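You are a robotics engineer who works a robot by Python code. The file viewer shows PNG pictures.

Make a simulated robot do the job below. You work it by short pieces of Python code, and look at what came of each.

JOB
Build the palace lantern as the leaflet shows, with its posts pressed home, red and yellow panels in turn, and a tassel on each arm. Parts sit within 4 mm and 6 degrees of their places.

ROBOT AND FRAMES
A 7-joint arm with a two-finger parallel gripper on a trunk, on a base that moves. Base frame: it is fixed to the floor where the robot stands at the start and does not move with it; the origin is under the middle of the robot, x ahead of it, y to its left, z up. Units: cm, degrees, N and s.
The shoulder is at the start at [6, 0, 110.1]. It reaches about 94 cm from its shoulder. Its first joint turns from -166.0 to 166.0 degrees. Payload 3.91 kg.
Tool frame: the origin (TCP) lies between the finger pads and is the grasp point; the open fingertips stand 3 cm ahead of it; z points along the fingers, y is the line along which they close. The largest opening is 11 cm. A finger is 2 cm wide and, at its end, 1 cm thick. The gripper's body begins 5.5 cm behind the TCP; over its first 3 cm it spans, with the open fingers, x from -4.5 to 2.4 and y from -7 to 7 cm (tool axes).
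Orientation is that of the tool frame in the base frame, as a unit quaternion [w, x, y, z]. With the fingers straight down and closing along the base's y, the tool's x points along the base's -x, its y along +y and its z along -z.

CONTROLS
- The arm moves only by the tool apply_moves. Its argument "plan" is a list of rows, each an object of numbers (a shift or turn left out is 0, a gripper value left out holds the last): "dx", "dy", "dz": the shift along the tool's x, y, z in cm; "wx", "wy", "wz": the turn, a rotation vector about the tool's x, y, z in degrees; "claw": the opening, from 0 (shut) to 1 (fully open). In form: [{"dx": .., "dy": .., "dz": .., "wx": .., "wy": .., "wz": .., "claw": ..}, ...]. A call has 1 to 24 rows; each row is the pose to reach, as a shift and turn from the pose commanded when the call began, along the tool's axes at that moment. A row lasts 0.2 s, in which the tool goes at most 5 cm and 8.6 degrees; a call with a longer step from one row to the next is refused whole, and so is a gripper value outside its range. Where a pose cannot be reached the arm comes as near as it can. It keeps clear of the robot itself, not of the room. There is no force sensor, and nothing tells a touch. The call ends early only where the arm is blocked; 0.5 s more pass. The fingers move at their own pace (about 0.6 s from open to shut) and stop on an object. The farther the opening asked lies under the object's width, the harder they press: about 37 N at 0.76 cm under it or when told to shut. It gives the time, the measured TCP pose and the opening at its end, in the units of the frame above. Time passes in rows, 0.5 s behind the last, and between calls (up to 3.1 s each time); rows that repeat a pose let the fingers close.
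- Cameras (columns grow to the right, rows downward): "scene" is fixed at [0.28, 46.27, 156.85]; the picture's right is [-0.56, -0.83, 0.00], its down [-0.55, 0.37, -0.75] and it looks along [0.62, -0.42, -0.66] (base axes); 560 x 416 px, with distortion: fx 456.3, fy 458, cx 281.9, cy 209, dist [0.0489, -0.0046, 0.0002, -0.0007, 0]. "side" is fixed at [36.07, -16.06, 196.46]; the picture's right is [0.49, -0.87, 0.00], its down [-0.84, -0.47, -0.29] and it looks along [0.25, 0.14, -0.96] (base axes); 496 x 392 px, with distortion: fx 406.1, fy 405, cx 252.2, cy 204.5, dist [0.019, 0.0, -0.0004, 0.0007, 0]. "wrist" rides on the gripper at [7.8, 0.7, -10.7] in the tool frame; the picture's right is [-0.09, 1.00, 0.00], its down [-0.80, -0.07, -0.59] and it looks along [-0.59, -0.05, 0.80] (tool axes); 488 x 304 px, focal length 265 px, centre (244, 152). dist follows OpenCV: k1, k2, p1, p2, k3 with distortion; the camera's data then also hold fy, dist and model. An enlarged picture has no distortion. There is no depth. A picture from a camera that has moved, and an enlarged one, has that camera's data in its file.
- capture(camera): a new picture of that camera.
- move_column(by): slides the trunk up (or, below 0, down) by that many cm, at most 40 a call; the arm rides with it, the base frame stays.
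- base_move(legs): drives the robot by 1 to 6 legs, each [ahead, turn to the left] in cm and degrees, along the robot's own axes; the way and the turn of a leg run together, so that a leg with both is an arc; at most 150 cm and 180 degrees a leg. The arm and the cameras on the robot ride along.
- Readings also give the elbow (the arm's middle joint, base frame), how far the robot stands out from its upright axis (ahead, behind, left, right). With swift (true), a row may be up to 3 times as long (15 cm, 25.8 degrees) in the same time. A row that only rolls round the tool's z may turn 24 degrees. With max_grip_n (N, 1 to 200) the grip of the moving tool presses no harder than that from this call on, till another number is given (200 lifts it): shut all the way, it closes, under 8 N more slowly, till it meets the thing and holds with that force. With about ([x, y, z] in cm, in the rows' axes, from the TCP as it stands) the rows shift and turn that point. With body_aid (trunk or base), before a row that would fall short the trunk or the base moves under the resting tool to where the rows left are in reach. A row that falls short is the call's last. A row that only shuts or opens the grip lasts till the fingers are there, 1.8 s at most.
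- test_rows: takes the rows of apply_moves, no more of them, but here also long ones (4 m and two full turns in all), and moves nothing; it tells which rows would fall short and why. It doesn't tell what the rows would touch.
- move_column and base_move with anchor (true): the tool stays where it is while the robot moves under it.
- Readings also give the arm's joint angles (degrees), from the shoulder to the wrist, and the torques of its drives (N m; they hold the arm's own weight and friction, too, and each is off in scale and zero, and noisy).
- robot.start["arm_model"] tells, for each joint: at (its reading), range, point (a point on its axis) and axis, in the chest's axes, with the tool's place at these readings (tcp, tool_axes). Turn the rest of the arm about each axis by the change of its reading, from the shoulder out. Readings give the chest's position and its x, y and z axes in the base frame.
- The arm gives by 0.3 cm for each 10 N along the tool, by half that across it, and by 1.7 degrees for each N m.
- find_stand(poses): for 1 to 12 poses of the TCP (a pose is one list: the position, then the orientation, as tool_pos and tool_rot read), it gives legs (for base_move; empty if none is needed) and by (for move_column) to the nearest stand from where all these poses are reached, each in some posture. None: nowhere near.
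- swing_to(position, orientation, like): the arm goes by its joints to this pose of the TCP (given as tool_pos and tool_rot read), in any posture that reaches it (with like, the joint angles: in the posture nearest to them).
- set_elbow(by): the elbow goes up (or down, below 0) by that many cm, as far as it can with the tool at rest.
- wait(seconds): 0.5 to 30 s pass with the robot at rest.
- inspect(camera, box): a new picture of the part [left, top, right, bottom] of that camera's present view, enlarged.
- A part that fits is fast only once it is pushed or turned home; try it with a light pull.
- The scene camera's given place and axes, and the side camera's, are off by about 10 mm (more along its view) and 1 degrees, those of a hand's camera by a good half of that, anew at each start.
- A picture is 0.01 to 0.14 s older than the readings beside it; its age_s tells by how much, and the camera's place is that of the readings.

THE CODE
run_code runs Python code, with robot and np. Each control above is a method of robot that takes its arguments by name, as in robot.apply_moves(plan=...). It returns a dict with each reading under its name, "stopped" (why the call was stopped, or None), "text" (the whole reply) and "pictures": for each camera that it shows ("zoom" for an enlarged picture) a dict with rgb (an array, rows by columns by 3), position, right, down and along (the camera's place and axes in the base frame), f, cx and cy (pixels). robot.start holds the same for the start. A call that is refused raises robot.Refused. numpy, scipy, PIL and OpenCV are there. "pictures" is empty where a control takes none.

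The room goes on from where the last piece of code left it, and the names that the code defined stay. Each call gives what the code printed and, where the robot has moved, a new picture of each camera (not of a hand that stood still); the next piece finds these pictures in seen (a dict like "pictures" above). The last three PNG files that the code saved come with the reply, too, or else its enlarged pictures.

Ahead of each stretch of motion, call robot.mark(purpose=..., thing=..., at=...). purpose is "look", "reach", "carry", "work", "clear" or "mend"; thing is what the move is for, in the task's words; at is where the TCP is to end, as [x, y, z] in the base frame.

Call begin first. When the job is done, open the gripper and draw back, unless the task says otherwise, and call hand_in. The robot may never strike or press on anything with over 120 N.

Request:
begin()

```text
The code runs in /workdir/runs/start0.
time_s: 0.0
tool_pos: [40.06, -24.76, 108.1]
tool_rot: [0.0, 0.0, 1.0, 0.0]
opening: 11.03
joint angles: [31.0, 12.3, -5.7, 114.3, 1.5, 53.5, -37.4]
joint torques: [-0.84, -12.98, -1.44, -7.63, 0.02, 0.13, 0.08]
elbow: [15.79, -6.42, 146.24]
trunk travel left (down, up): [-54.6, 6.4]
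robot x, y, heading: [-0.08, -0.17, 0.1]
stands out: [45.9, 25.0, 25.8, 31.8]
chest position: [0.0, 0.02, 110.01]
chest axes: [[1.0, 0.0, 0.0], [0.0, 1.0, 0.0], [0.0, 0.0, 1.0]]
at 0 s; pictures: scene, wrist, side
```

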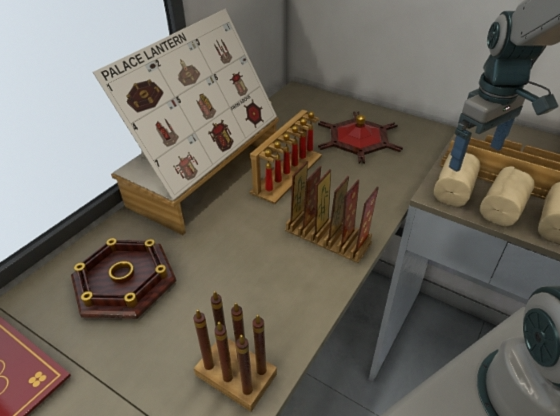

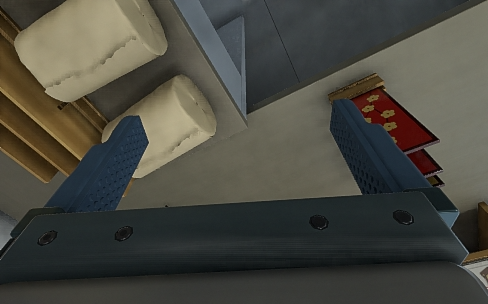

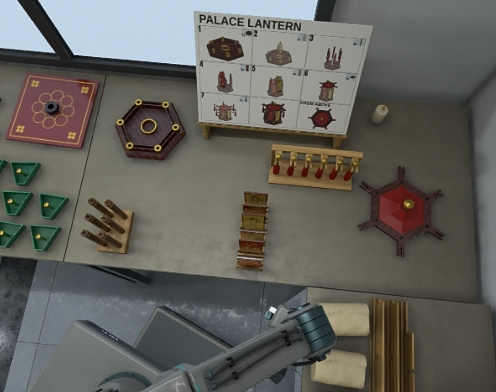

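```python
from PIL import Image
import json
print({k:v for k,v in robot.start.items() if k not in('pictures',)})
def z(cam,box,name):
    r=robot.inspect(camera=cam,box=box)
    p=r['pictures']['zoom']
    Image.fromarray(p['rgb']).save(name)
    print(name,{k:(v if k!='rgb' else v.shape) for k,v in p.items()})
    return p
Z={}
Z['l1']=z('side',[190,5,375,140],'l1.png')
Z['l2']=z('scene',[90,5,285,200],'l2.png')
```

```text
{'stopped': None, 'text': 'time_s: 0.0\ntool_pos: [40.06, -24.76, 108.1]\ntool_rot: [0.0, 0.0, 1.0, 0.0]\nopening: 11.03\njoint angles: [31.0, 12.3, -5.7, 114.3, 1.5, 53.5, -37.4]\njoint torques: [-0.84, -12.98, -1.44, -7.63, 0.02, 0.13, 0.08]\nelbow: [15.79, -6.42, 146.24]\ntrunk travel left (down, up): [-54.6, 6.4]\nrobot x, y, heading: [-0.08, -0.17, 0.1]\nstands out: [45.9, 25.0, 25.8, 31.8]\nchest position: [0.0, 0.02, 110.01]\nchest axes: [[1.0, 0.0, 0.0], [0.0, 1.0, 0.0], [0.0, 0.0, 1.0]]', 'time_s': 0.0, 'tool_pos': [40.06, -24.76, 108.1], 'tool_rot': [0.0, 0.0, 1.0, 0.0], 'opening': 11.03, 'joint angles': [31.0, 12.3, -5.7, 114.3, 1.5, 53.5, -37.4], 'joint torques': [-0.84, -12.98, -1.44, -7.63, 0.02, 0.13, 0.08], 'elbow': [15.79, -6.42, 146.24], 'trunk travel left (down, up)': [-54.6, 6.4], 'robot x, y, heading': [-0.08, -0.17, 0.1], 'stands out': [45.9, 25.0, 25.8, 31.8], 'chest position': [0.0, 0.02, 110.01], 'chest axes': [[1.0, 0.0, 0.0], [0.0, 1.0, 0.0], [0.0, 0.0, 1.0]], 'arm_model': {'at': [30.97, 12.25, -5.71, 114.27, 1.5, 53.54, -37.44], 'range': [[-164.0, 164.0], [-84.0, 118.0], [-147.0, 147.0], [2.0, 147.0], [-164.0, 164.0], [-115.0, 115.0], [-172.0, 172.0]], 'point': [[6.0, 0.0, -15.99], [6.0, 0.0, 0.01], [8.07, -1.24, 11.15], [15.87, -6.36, 36.34], [24.86, -13.13, 32.73], [40.06, -24.77, 18.59], [40.06, -24.77, 11.59]], 'axis':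 [[0.0, 0.0, -1.0], [0.5146, 0.8574, 0.0], [0.182, -0.1092, 0.9772], [0.5954, 0.8031, -0.0211], [0.6386, -0.4891, -0.5942], [0.608, 0.7939, 0.0], [0.0, -0.0001, -1.0]], 'slides': [False, False, False, False, False, False, False], 'tcp': [40.06, -24.77, -1.91], 'tool_axes': [[-1.0, 0.0001, 0.0], [0.0001, 1.0, -0.0001], [0.0, -0.0001, -1.0]]}}
l1.png {'position': array([ 36.07, -16.06, 196.46]), 'right': array([ 0.4883, -0.8727,  0.    ]), 'down': array([-0.8361, -0.4679, -0.2863]), 'along': array([ 0.2498,  0.1398, -0.9582]), 'f': 1091.2, 'cx': 167.0, 'cy': 547.9, 'age_s': 0.024, 'rgb': (388, 496, 3)}
l2.png {'position': array([  0.28,  46.27, 156.85]), 'right': array([-0.5564, -0.8309,  0.    ]), 'down': array([-0.5515,  0.3693, -0.748 ]), 'along': array([ 0.6215, -0.4162, -0.6637]), 'f': 980.6, 'cx': 480.9, 'cy': 432.7, 'age_s': 0.047, 'rgb': (414, 560, 3)}
at 0 s; pictures: l1.png, l2.png
```

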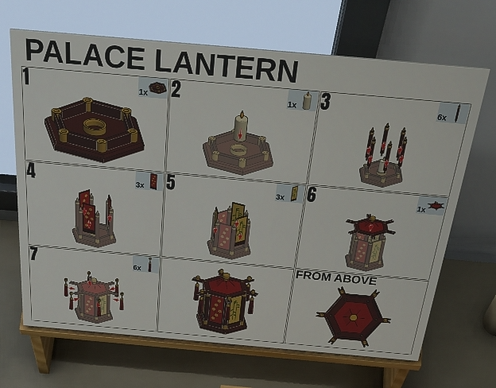

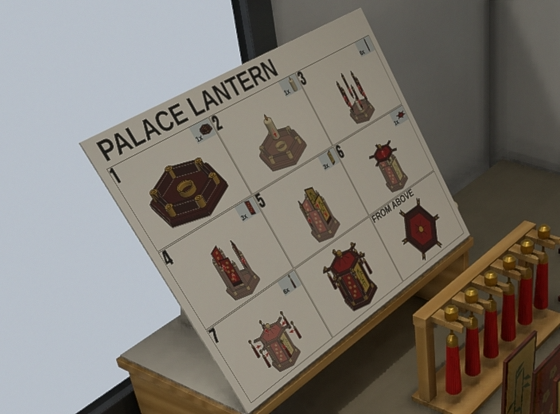

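```python
def z(cam,box,name=None,up=1):
    r=robot.inspect(camera=cam,box=box)
    p=r['pictures']['zoom']
    if name:
        im=Image.fromarray(p['rgb'])
        if up!=1: im=im.resize((int(im.width*up),int(im.height*up)),Image.LANCZOS)
        im.save(name)
    return p
a=z('side',[195,25,280,92],'a.png',2)
a=z('side',[280,30,365,97],'b.png',2)
a=z('side',[195,65,280,132],'c.png',2)
```

```text
at 0 s; pictures: a.png, b.png, c.png
```

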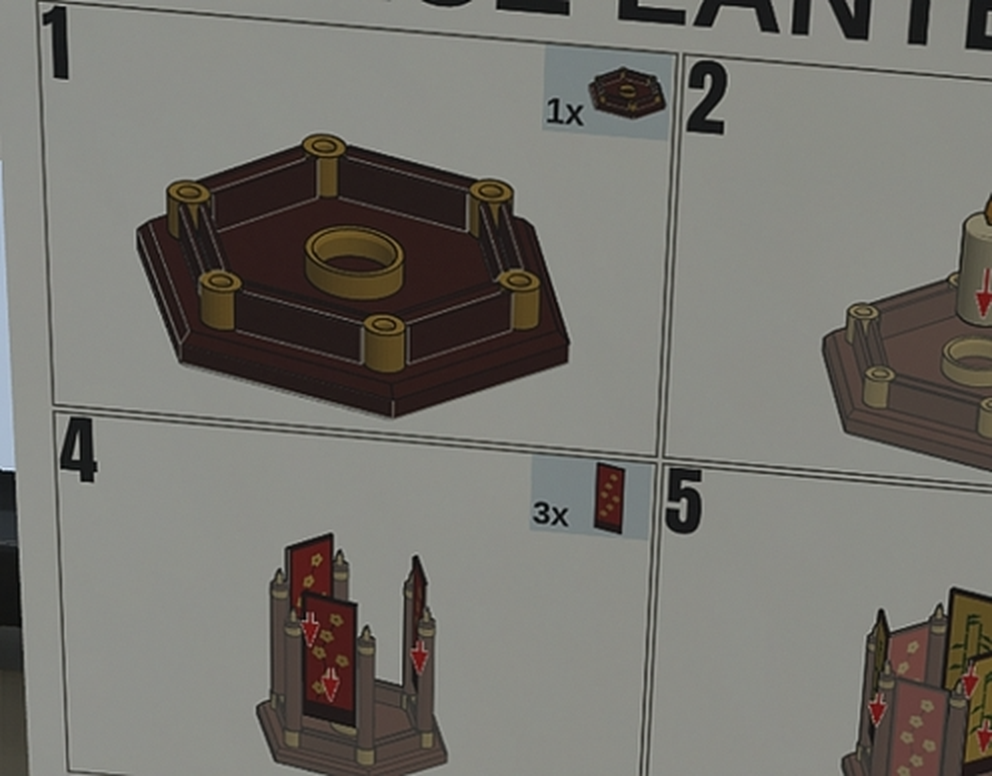

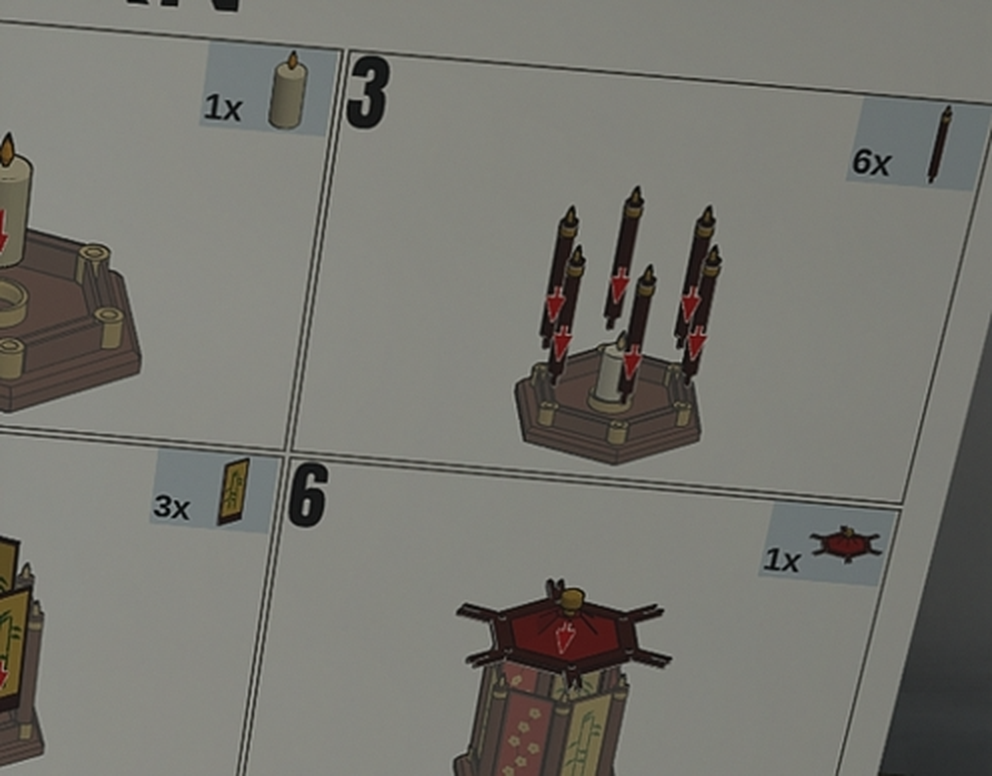

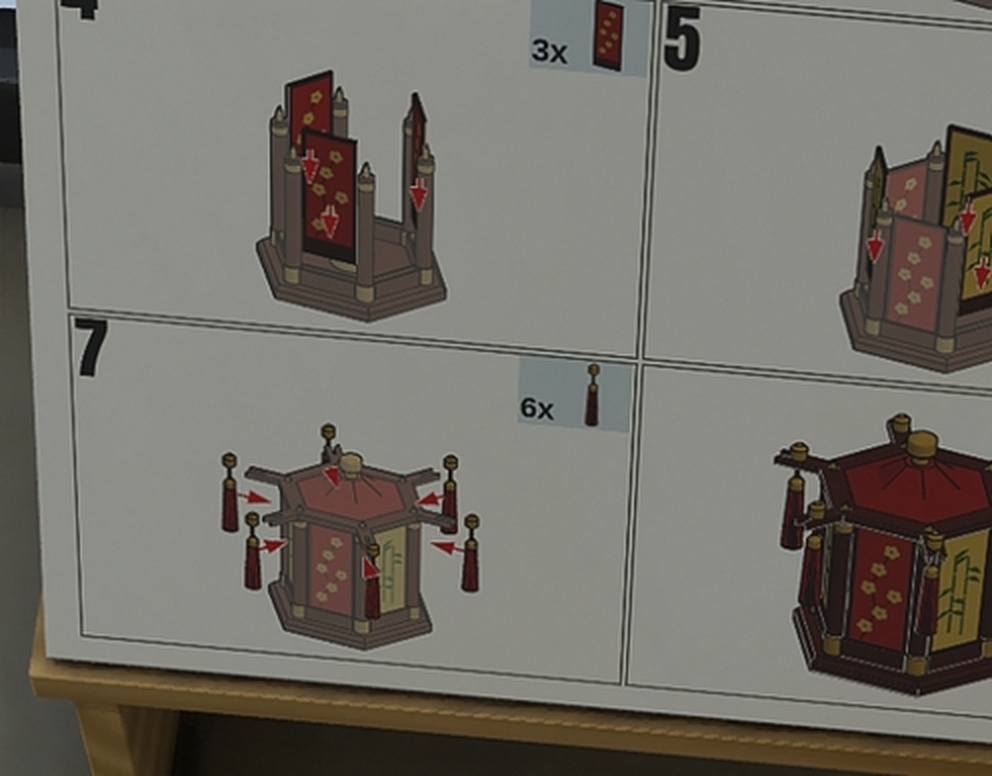

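```python
a=z('side',[260,75,345,142],'a.png',2)
a=z('scene',[150,115,250,195],'b.png',2)
a=z('scene',[240,100,330,210],'c.png',2)
```

```text
at 0 s; pictures: a.png, b.png, c.png
```

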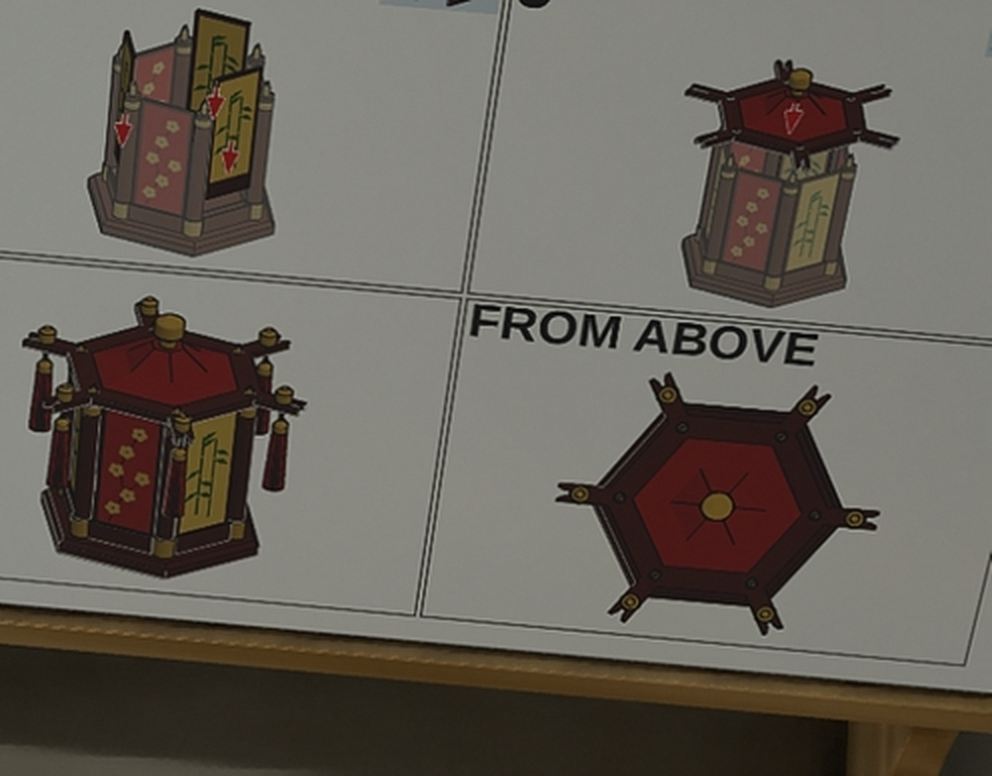

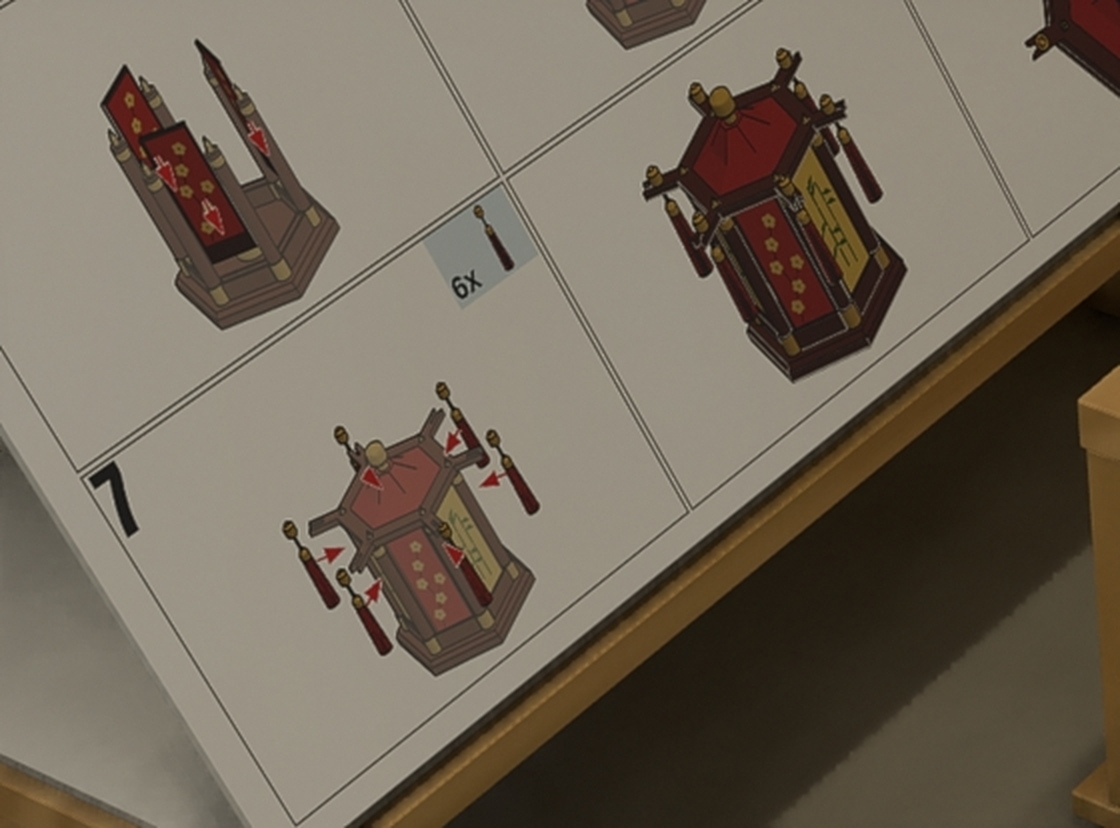

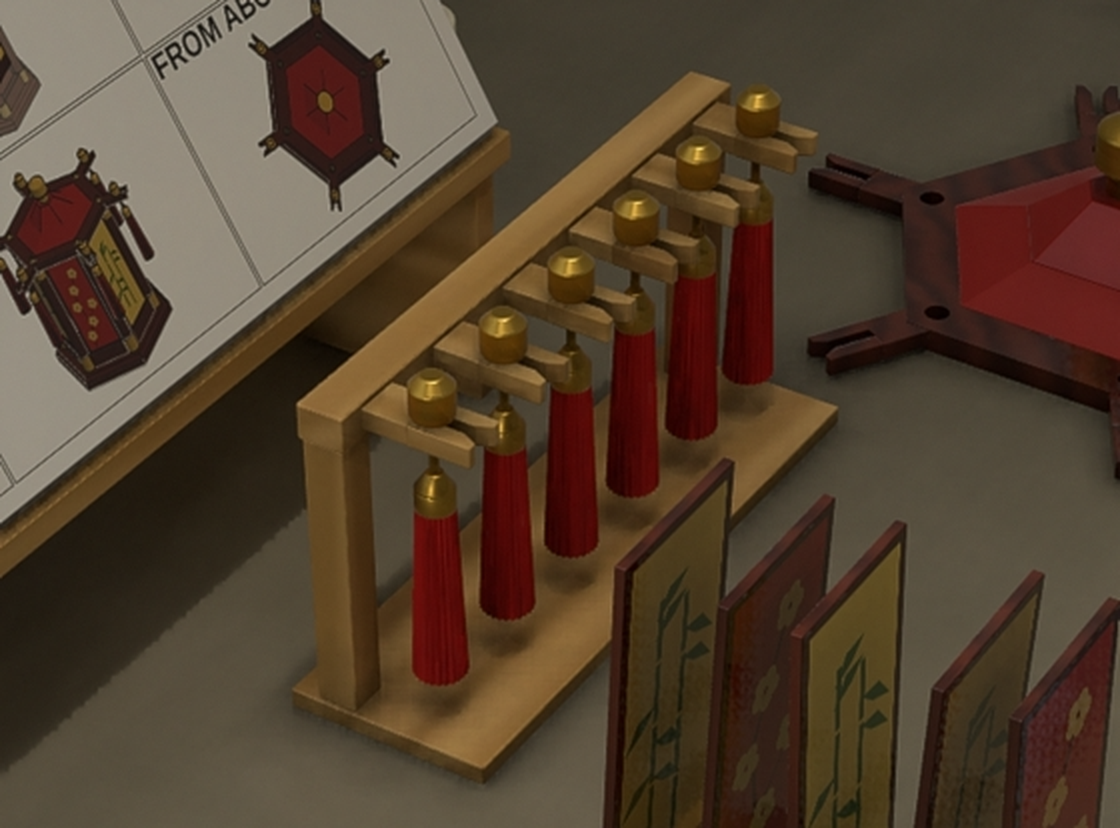

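```python
Z['sc_base']=z('scene',[65,230,185,325],'a.png',2)
Z['sc_posts']=z('scene',[170,285,300,415],'b.png',2)
Z['sc_pan']=z('scene',[275,155,395,270],'c.png',2)
```

```text
at 0 s; pictures: a.png, b.png, c.png
```

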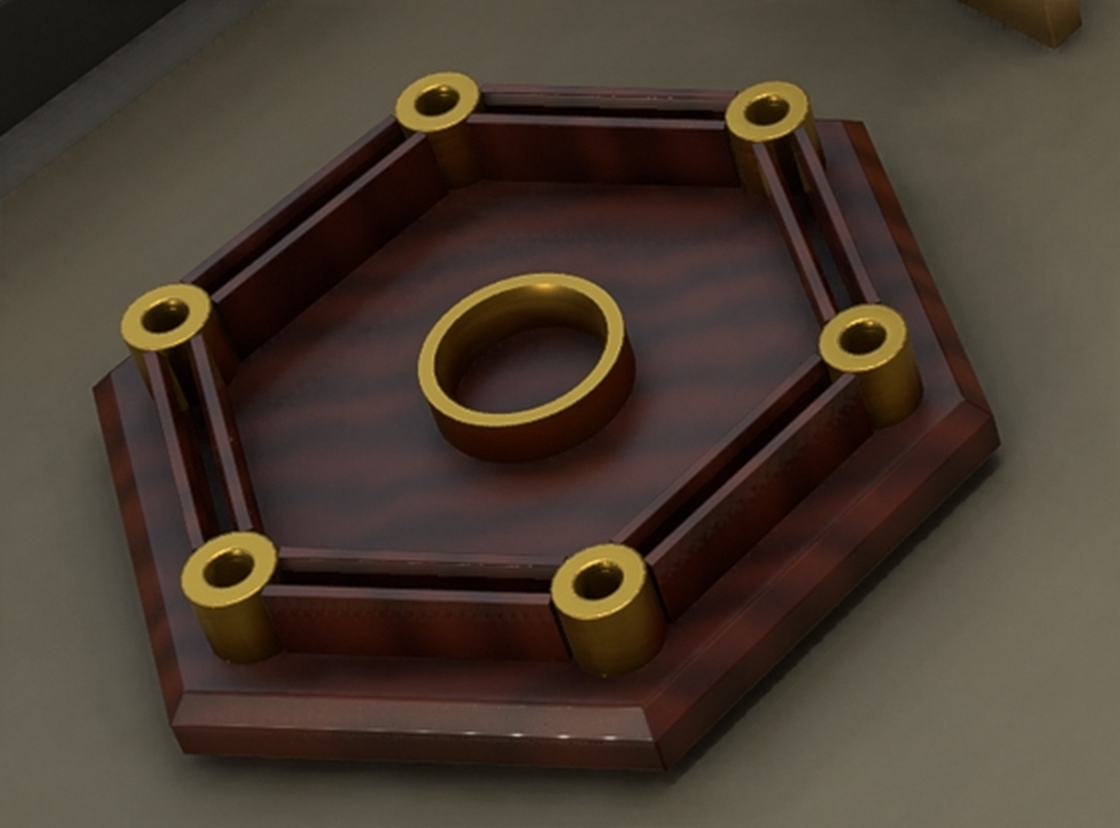

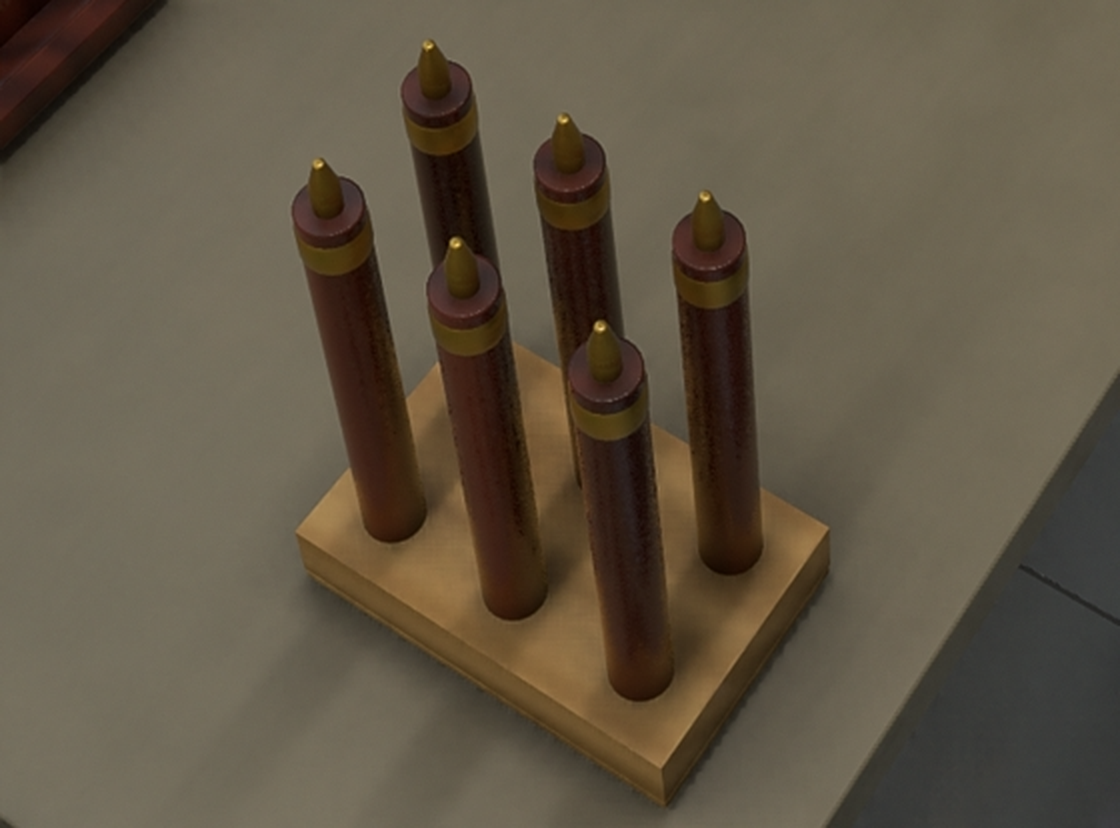

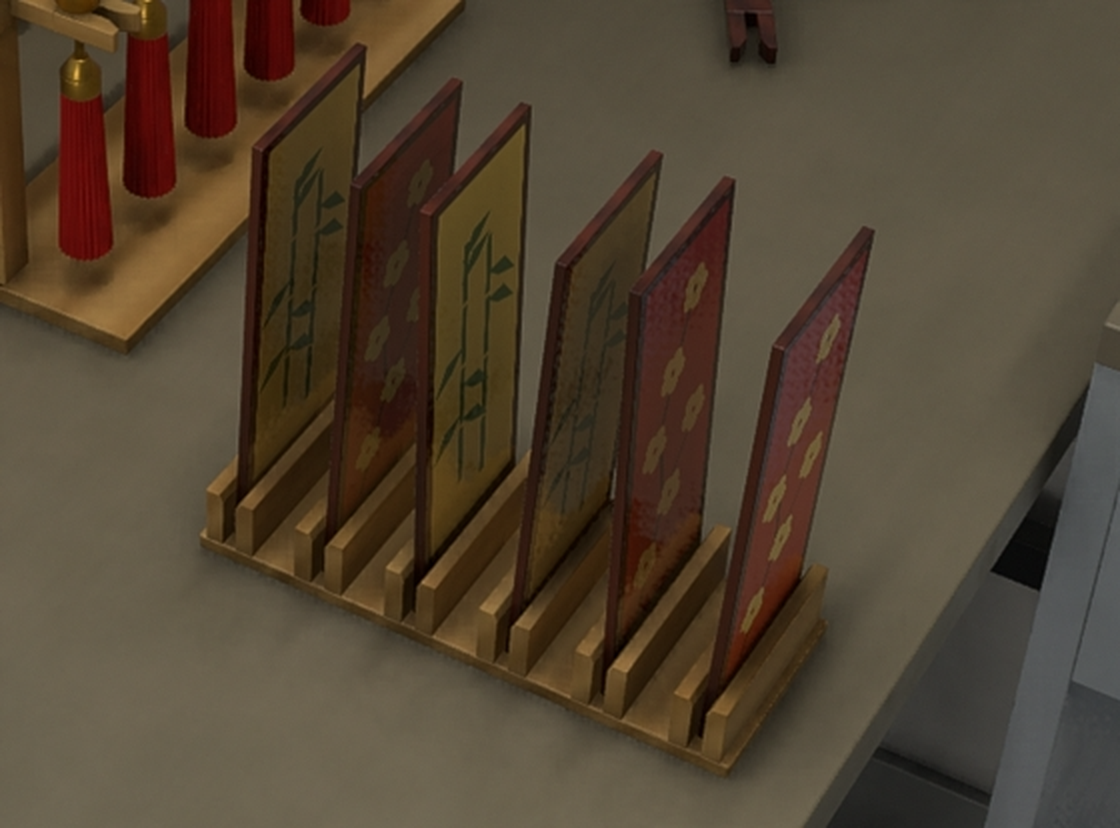

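```python
Z['si_base']=z('side',[105,92,195,167],'a.png',2)
Z['si_posts']=z('side',[70,188,150,260],'b.png',2)
Z['si_pan']=z('side',[200,185,305,275],'c.png',2)
```

```text
at 0 s; pictures: a.png, b.png, c.png
```

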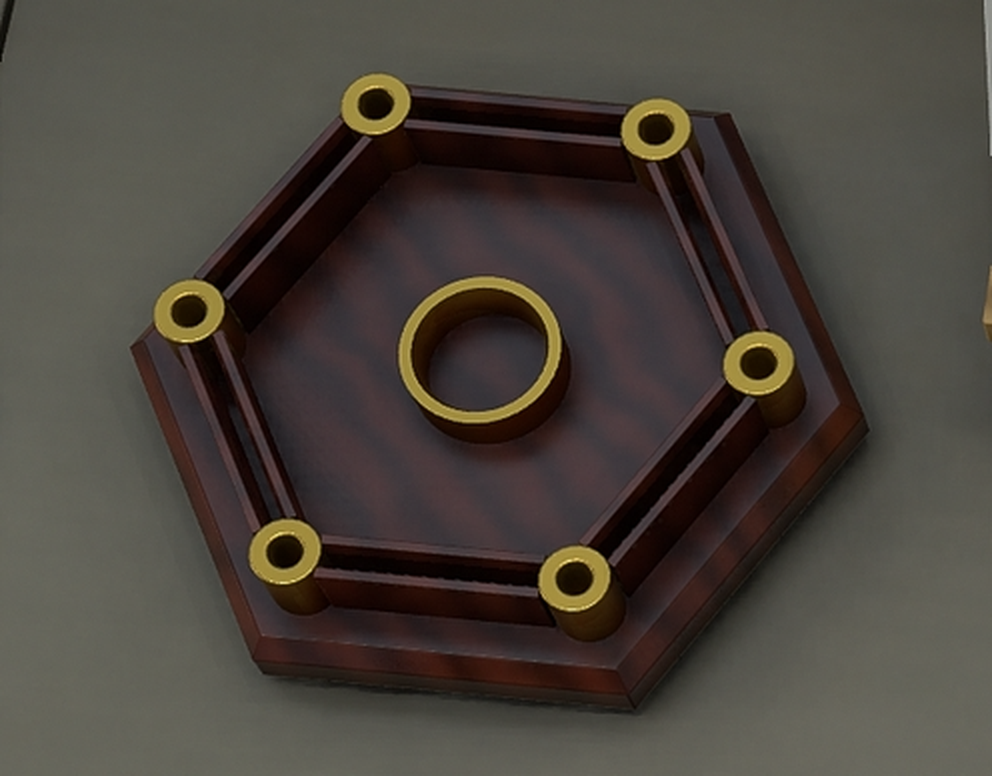

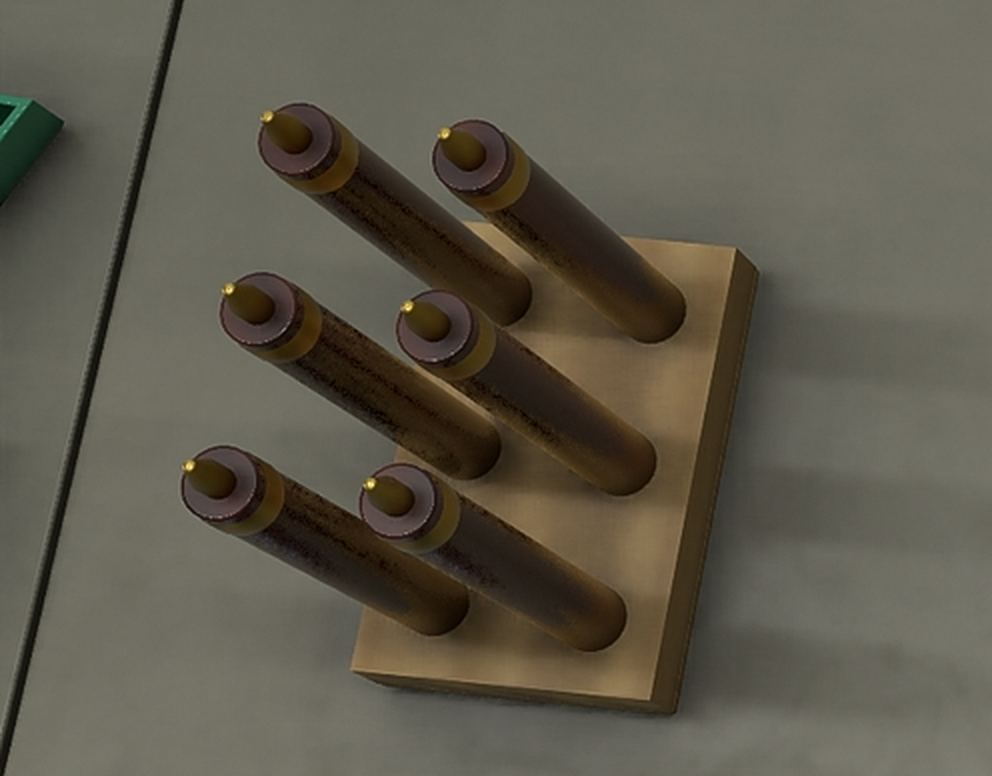

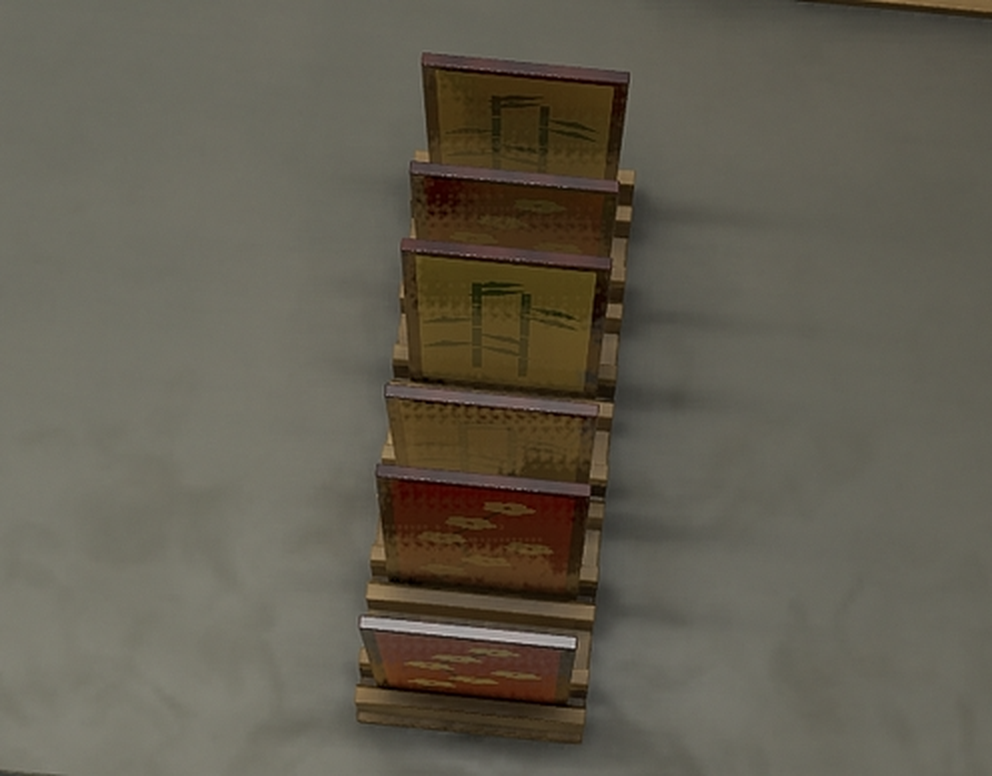

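```python
Z['si_roof']=z('side',[345,160,455,262],'a.png',2)
Z['si_tas']=z('side',[262,95,400,195],'b.png',2)
Z['sc_roof']=z('scene',[310,100,410,175],'c.png',2)
```

```text
at 0 s; pictures: a.png, b.png, c.png
```

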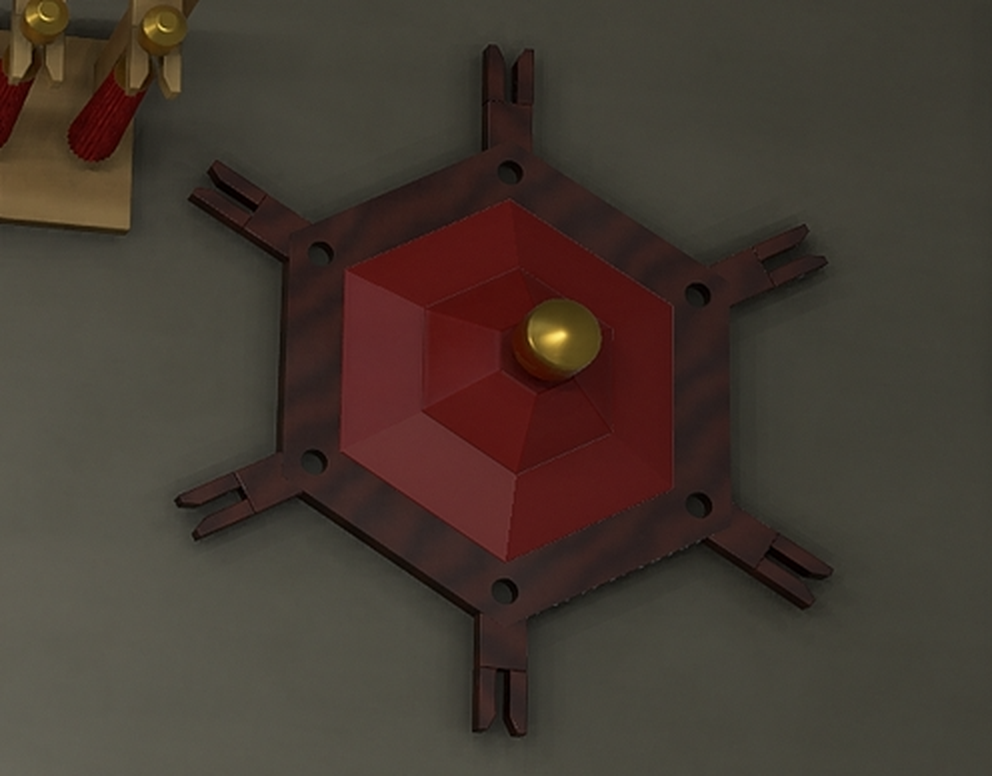

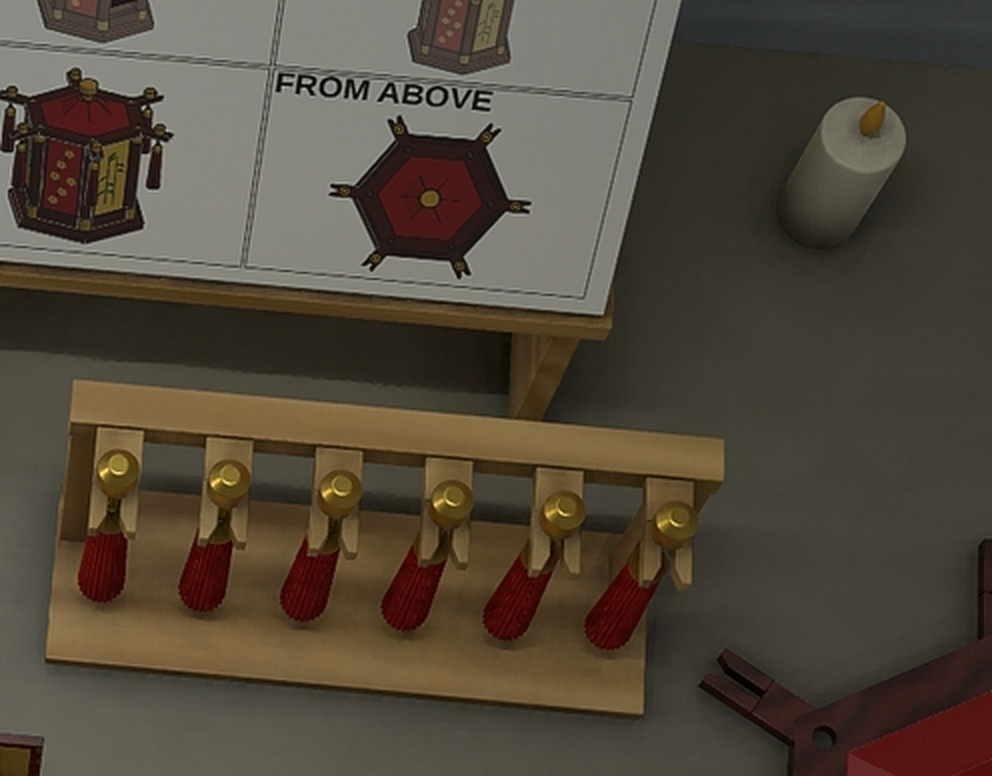

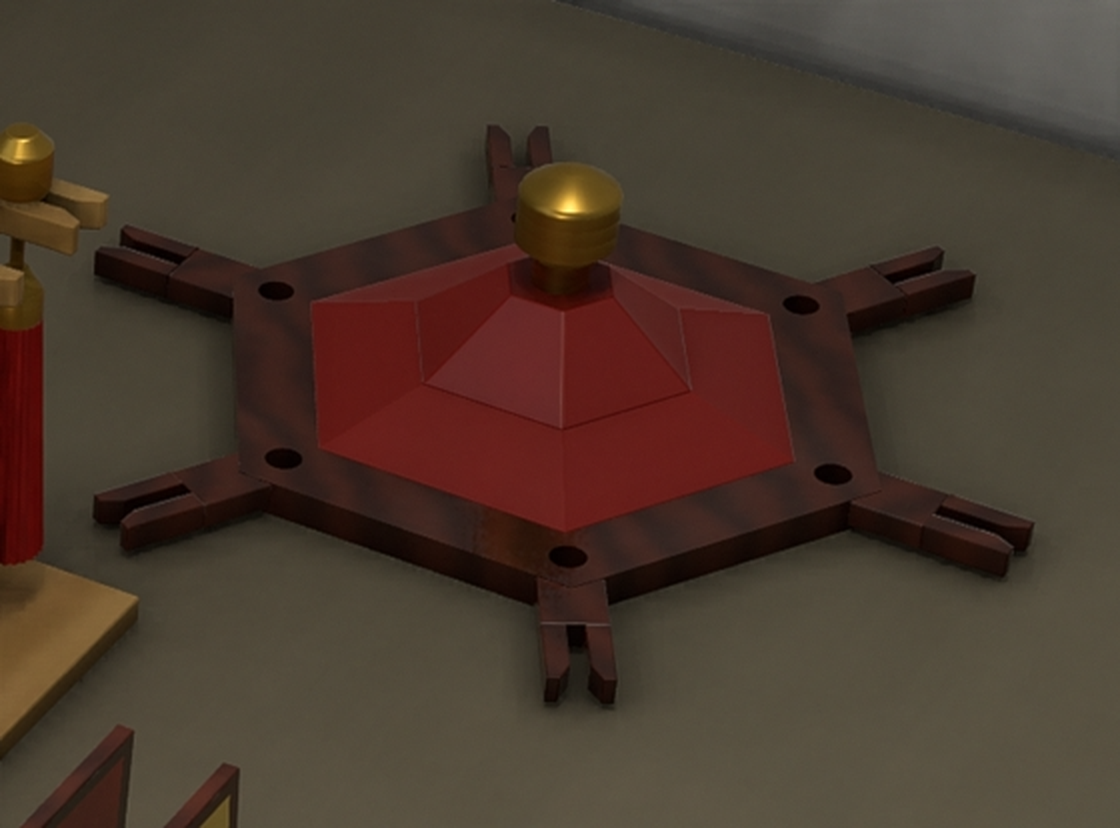

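```python
import cv2
from scipy.spatial.transform import Rotation as Rot
from scipy.optimize import least_squares
np.set_printoptions(precision=2,suppress=True,linewidth=150)
def ray(p,u,v):
    d=p['right']*(u-p['cx'])/p['f']+p['down']*(v-p['cy'])/p['f']+p['along']
    return np.array(p['position'],float),d/np.linalg.norm(d)
def tri(rs):
    A=np.zeros((3,3));b=np.zeros(3)
    for o,d in rs:
        M=np.eye(3)-np.outer(d,d);A+=M;b+=M@o
    x=np.linalg.solve(A,b)
    return x,[float(np.linalg.norm(np.cross(x-o,d))) for o,d in rs]
def onz(r,zz):
    o,d=r;return o+d*(zz-o[2])/d[2]
C={}
def add(n,k1,a,k2,b): C[n]=[(k1,a[0]/2,a[1]/2),(k2,b[0]/2,b[1]/2)]
sc=[(437,101),(767,110),(863,338),(599,580),(229,568),(166,316),(522,349)]
si=[(656,129),(758,363),(574,578),(285,551),(189,311),(376,103),(481,350)]
for i in range(7): add('S%d'%i,'sc_base',sc[i],'si_base',si[i])
sc=[(429,44),(563,118),(705,195),(319,162),(456,241),(600,325)]
si=[(444,134),(407,308),(370,485),(267,118),(229,290),(188,466)]
for i in range(6): add('P%d'%i,'sc_posts',sc[i],'si_posts',si[i])
sc=[(276,290),(801,304),(832,473),(567,556),(283,458)]
si=[(510,171),(699,505),(504,591),(314,461),(320,253)]
for i in range(5): add('R%d'%i,'sc_roof',sc[i],'si_roof',si[i])
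for n,o in C.items():
    print(n,*tri([ray(Z[k],u,v) for k,u,v in o]))
for k in Z: print(k,Z[k]['f'],Z[k]['cx'],Z[k]['cy'],Z[k]['rgb'].shape)
print(robot.start['pictures']['wrist'].keys())
print({k:v for k,v in robot.start['pictures']['wrist'].items() if k!='rgb'})
print({k:v for k,v in robot.start['pictures']['scene'].items() if k!='rgb'})
import os; print(os.listdir('.'))
```

```text
S0 [79.54 38.49 85.54] [0.6246590414748576, 0.6246590414748665]
S1 [74.5  31.75 85.63] [0.5736712297193438, 0.5736712297193459]
S2 [66.13 32.7  85.66] [0.575434412578568, 0.5754344125785604]
S3 [62.75 40.34 85.7 ] [0.6128803360086109, 0.6128803360086288]
S4 [67.75 47.09 85.63] [0.6550707267748039, 0.6550707267748042]
S5 [76.17 46.16 85.54] [0.6813523417908101, 0.6813523417908337]
S6 [71.15 39.4  84.79] [0.6206514353988769, 0.620651435398865]
P0 [44.01 30.17 99.61] [0.4675323244229325, 0.46753232442293274]
P1 [40.2  28.53 99.65] [0.4167789875419288, 0.4167789875419412]
P2 [36.4  26.88 99.69] [0.38851070906011936, 0.3885107090601165]
P3 [42.32 33.94 99.66] [0.4718712512225185, 0.4718712512225195]
P4 [38.54 32.29 99.7 ] [0.43944437733782143, 0.43944437733783515]
P5 [34.73 30.67 99.76] [0.4161504472396972, 0.4161504472396921]
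R0 [ 93.17 -35.02  82.36] [0.3322072377675032, 0.33220723776752425]
R1 [ 84.28 -46.53  82.46] [0.24888369137302185, 0.24888369137300678]
R2 [ 77.61 -41.4   82.45] [0.24805883644737337, 0.24805883644736662]
R3 [ 78.74 -33.13  82.34] [0.29093278800944644, 0.2909327880094581]
R4 [ 86.47 -29.9   82.33] [0.31535033900284415, 0.3153503390028483]
l1 1091.2 167.0 547.9 (388, 496, 3)
l2 980.6 480.9 432.7 (414, 560, 3)
sc_base 2001.0 961.1 -90.6 (414, 560, 3)
sc_posts 1476.2 430.8 -243.9 (414, 560, 3)
sc_pan 1648.7 88.6 194.2 (414, 560, 3)
si_base 2098.8 775.3 581.5 (388, 496, 3)
si_posts 2186.5 1011.8 88.7 (388, 496, 3)
si_pan 1746.4 246.6 84.1 (388, 496, 3)
si_roof 1543.1 -311.2 169.0 (388, 496, 3)
si_tas 1465.2 -35.4 408.6 (388, 496, 3)
sc_roof 2531.3 -152.1 600.9 (414, 560, 3)
dict_keys(['position', 'right', 'down', 'along', 'f', 'cx', 'cy', 'age_s', 'rgb'])
{'position': array([ 32.26, -24.07, 118.81]), 'right': array([0.09, 1.  , 0.  ]), 'down': array([ 0.8 , -0.07,  0.59]), 'along': array([ 0.59, -0.05, -0.8 ]), 'f': 265.1, 'cx': 244.0, 'cy': 152.0, 'age_s': 0.015}
{'position': array([  0.28,  46.27, 156.85]), 'right': array([-0.56, -0.83,  0.  ]), 'down': array([-0.55,  0.37, -0.75]), 'along': array([ 0.62, -0.42, -0.66]), 'f': 456.3, 'cx': 281.9, 'cy': 209.0, 'fy': 458.0, 'dist': array([ 0.05, -0.  ,  0.  , -0.  ,  0.  ]), 'model': 'radial', 'age_s': 0.047}
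['l1.png', 'now.json', '.link', 'l2.png', '.new', 'a.png', '.mark', 'c.png', '.shown', 'printed.txt', 'pics', 'b.png']
at 0 s; pictures: none, as the robot has not moved
```

```python
def proj(p,X):
    X=np.atleast_2d(X)-p['position']
    x=X@p['right'];y=X@p['down'];zz=X@p['along']
    x=x/zz;y=y/zz
    if 'dist' in p:
        k1,k2,p1,p2,k3=p['dist'];r2=x*x+y*y;g=1+k1*r2+k2*r2**2+k3*r2**3
        x,y=x*g+2*p1*x*y+p2*(r2+2*x*x),y*g+p1*(r2+2*y*y)+2*p2*x*y
    return np.c_[p['cx']+p['f']*x,p['cy']+p.get('fy',p['f'])*y]
def ortho(p,zz,xr,yr,s,grid=10):
    xs=np.arange(xr[1],xr[0],-1/s);ys=np.arange(yr[1],yr[0],-1/s)
    Y,X=np.meshgrid(ys,xs)
    uv=proj(p,np.c_[X.ravel(),Y.ravel(),np.full(X.size,zz)])-0.5
    im=cv2.remap(p['rgb'],uv[:,0].reshape(X.shape).astype('f4'),uv[:,1].reshape(X.shape).astype('f4'),cv2.INTER_CUBIC)
    im=np.ascontiguousarray(np.clip(im*1.4,0,255).astype('u1'))
    if grid:
      for x in np.arange(np.ceil(xr[0]/grid)*grid,xr[1],grid):
        r=int((xr[1]-x)*s);cv2.line(im,(0,r),(im.shape[1],r),(0,160,160),1);cv2.putText(im,'%g'%x,(2,r-2),0,0.4,(255,255,0))
      for y in np.arange(np.ceil(yr[0]/grid)*grid,yr[1],grid):
        c=int((yr[1]-y)*s);cv2.line(im,(c,0),(c,im.shape[0]),(0,160,160),1);cv2.putText(im,'%g'%y,(c+2,12),0,0.4,(255,255,0))
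    return im
S0=robot.start['pictures']
Image.fromarray(ortho(S0['side'],81.5,(-10,135),(-80,90),6)).save('a.png')
Image.fromarray(ortho(S0['side'],0,(-50,110),(-90,90),5)).save('b.png')
Z['si_floor']=z('side',[0,230,300,392],'c.png',2)
```

```text
at 0 s; pictures: a.png, b.png, c.png
```

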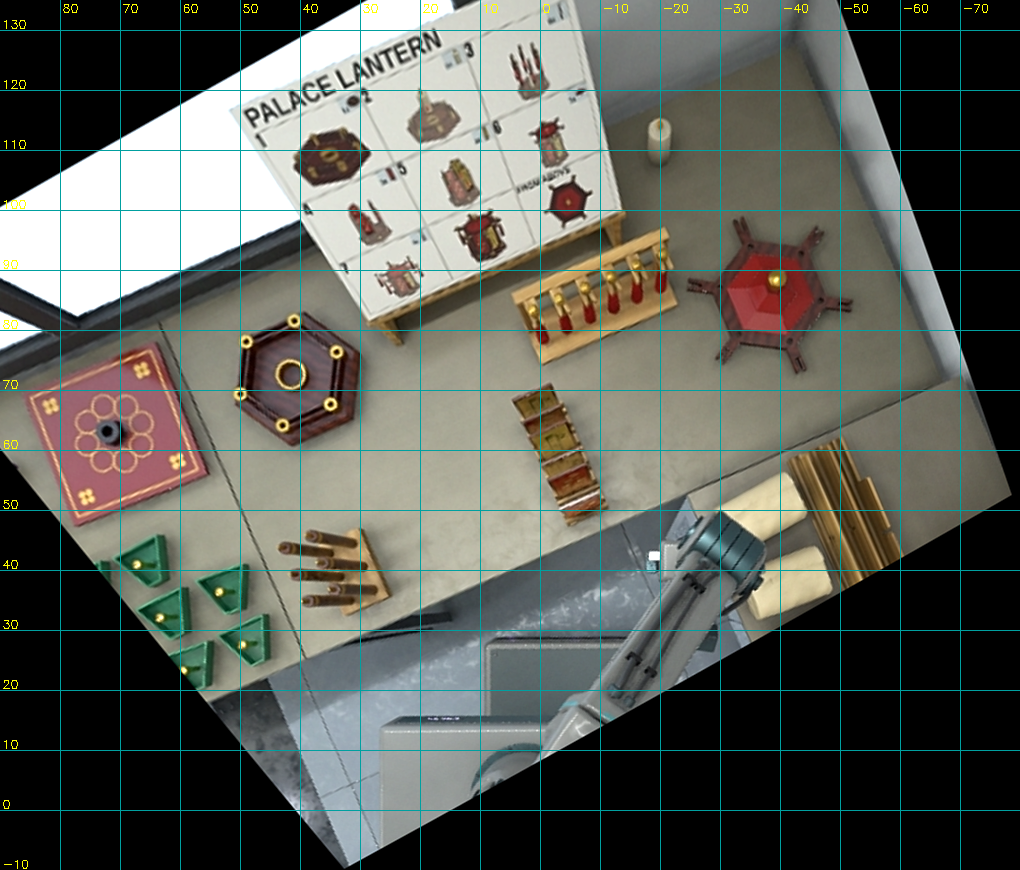

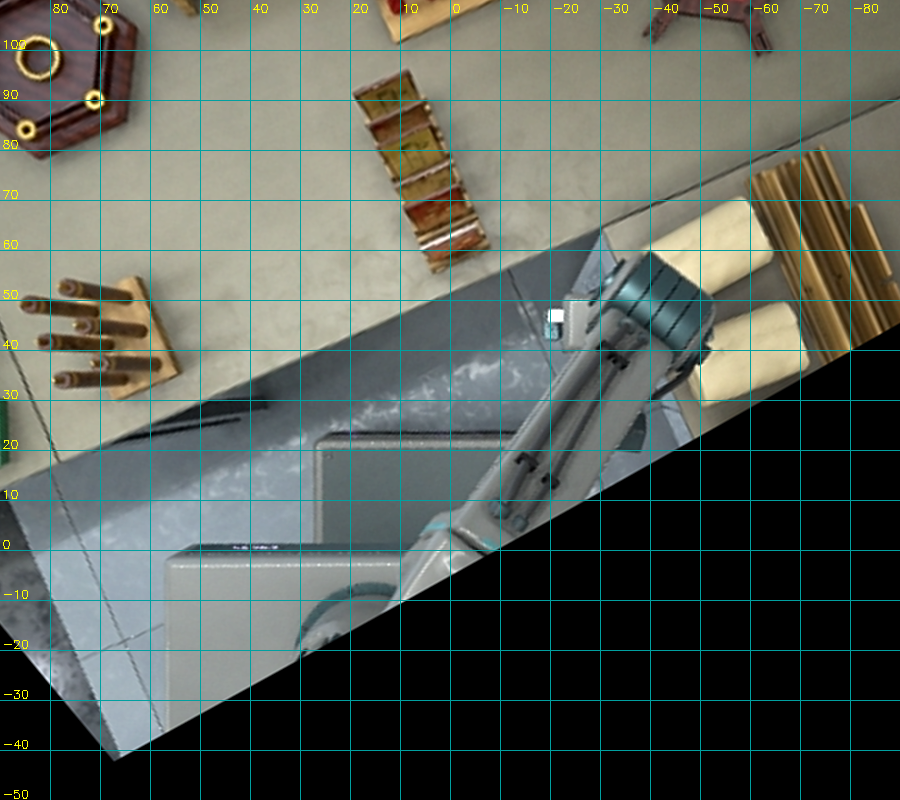

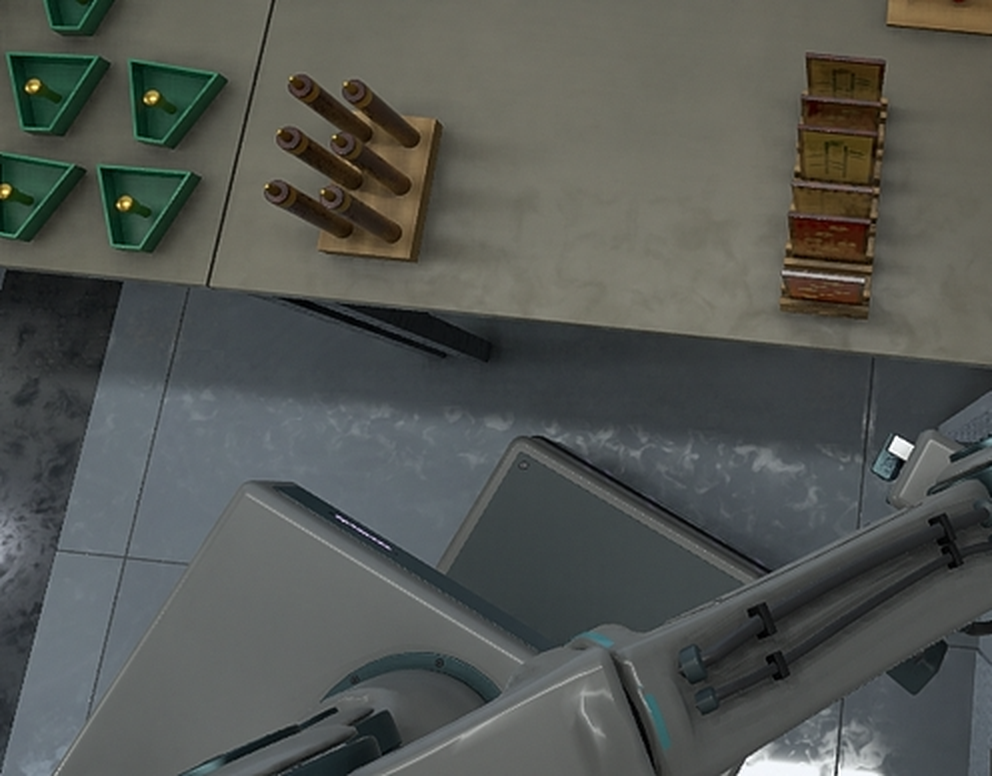

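```python
Z['sc_body']=z('scene',[280,208,560,416],'a.png',2)
Z['sc_grip']=z('scene',[430,60,560,180],'b.png',2)
Z['si_grip']=z('side',[250,280,400,392],'c.png',2)
for P in [[71.2,39.4,100],[85.4,-38.2,88],[109,-20,88]]:
    print(robot.find_stand(poses=[P+[0,0,1,0]])['text'])
```

```text
legs: [[22.5, 0.0]]
by: 0.0
legs: [[0.0, -33.7], [27.04, 0.0], [0.0, 33.7]]
by: 0.0
legs: [[45.0, 0.0], [0.0, 30.0]]
by: -30.0
at 0 s; pictures: scene, wrist, side, a.png, b.png, c.png
```

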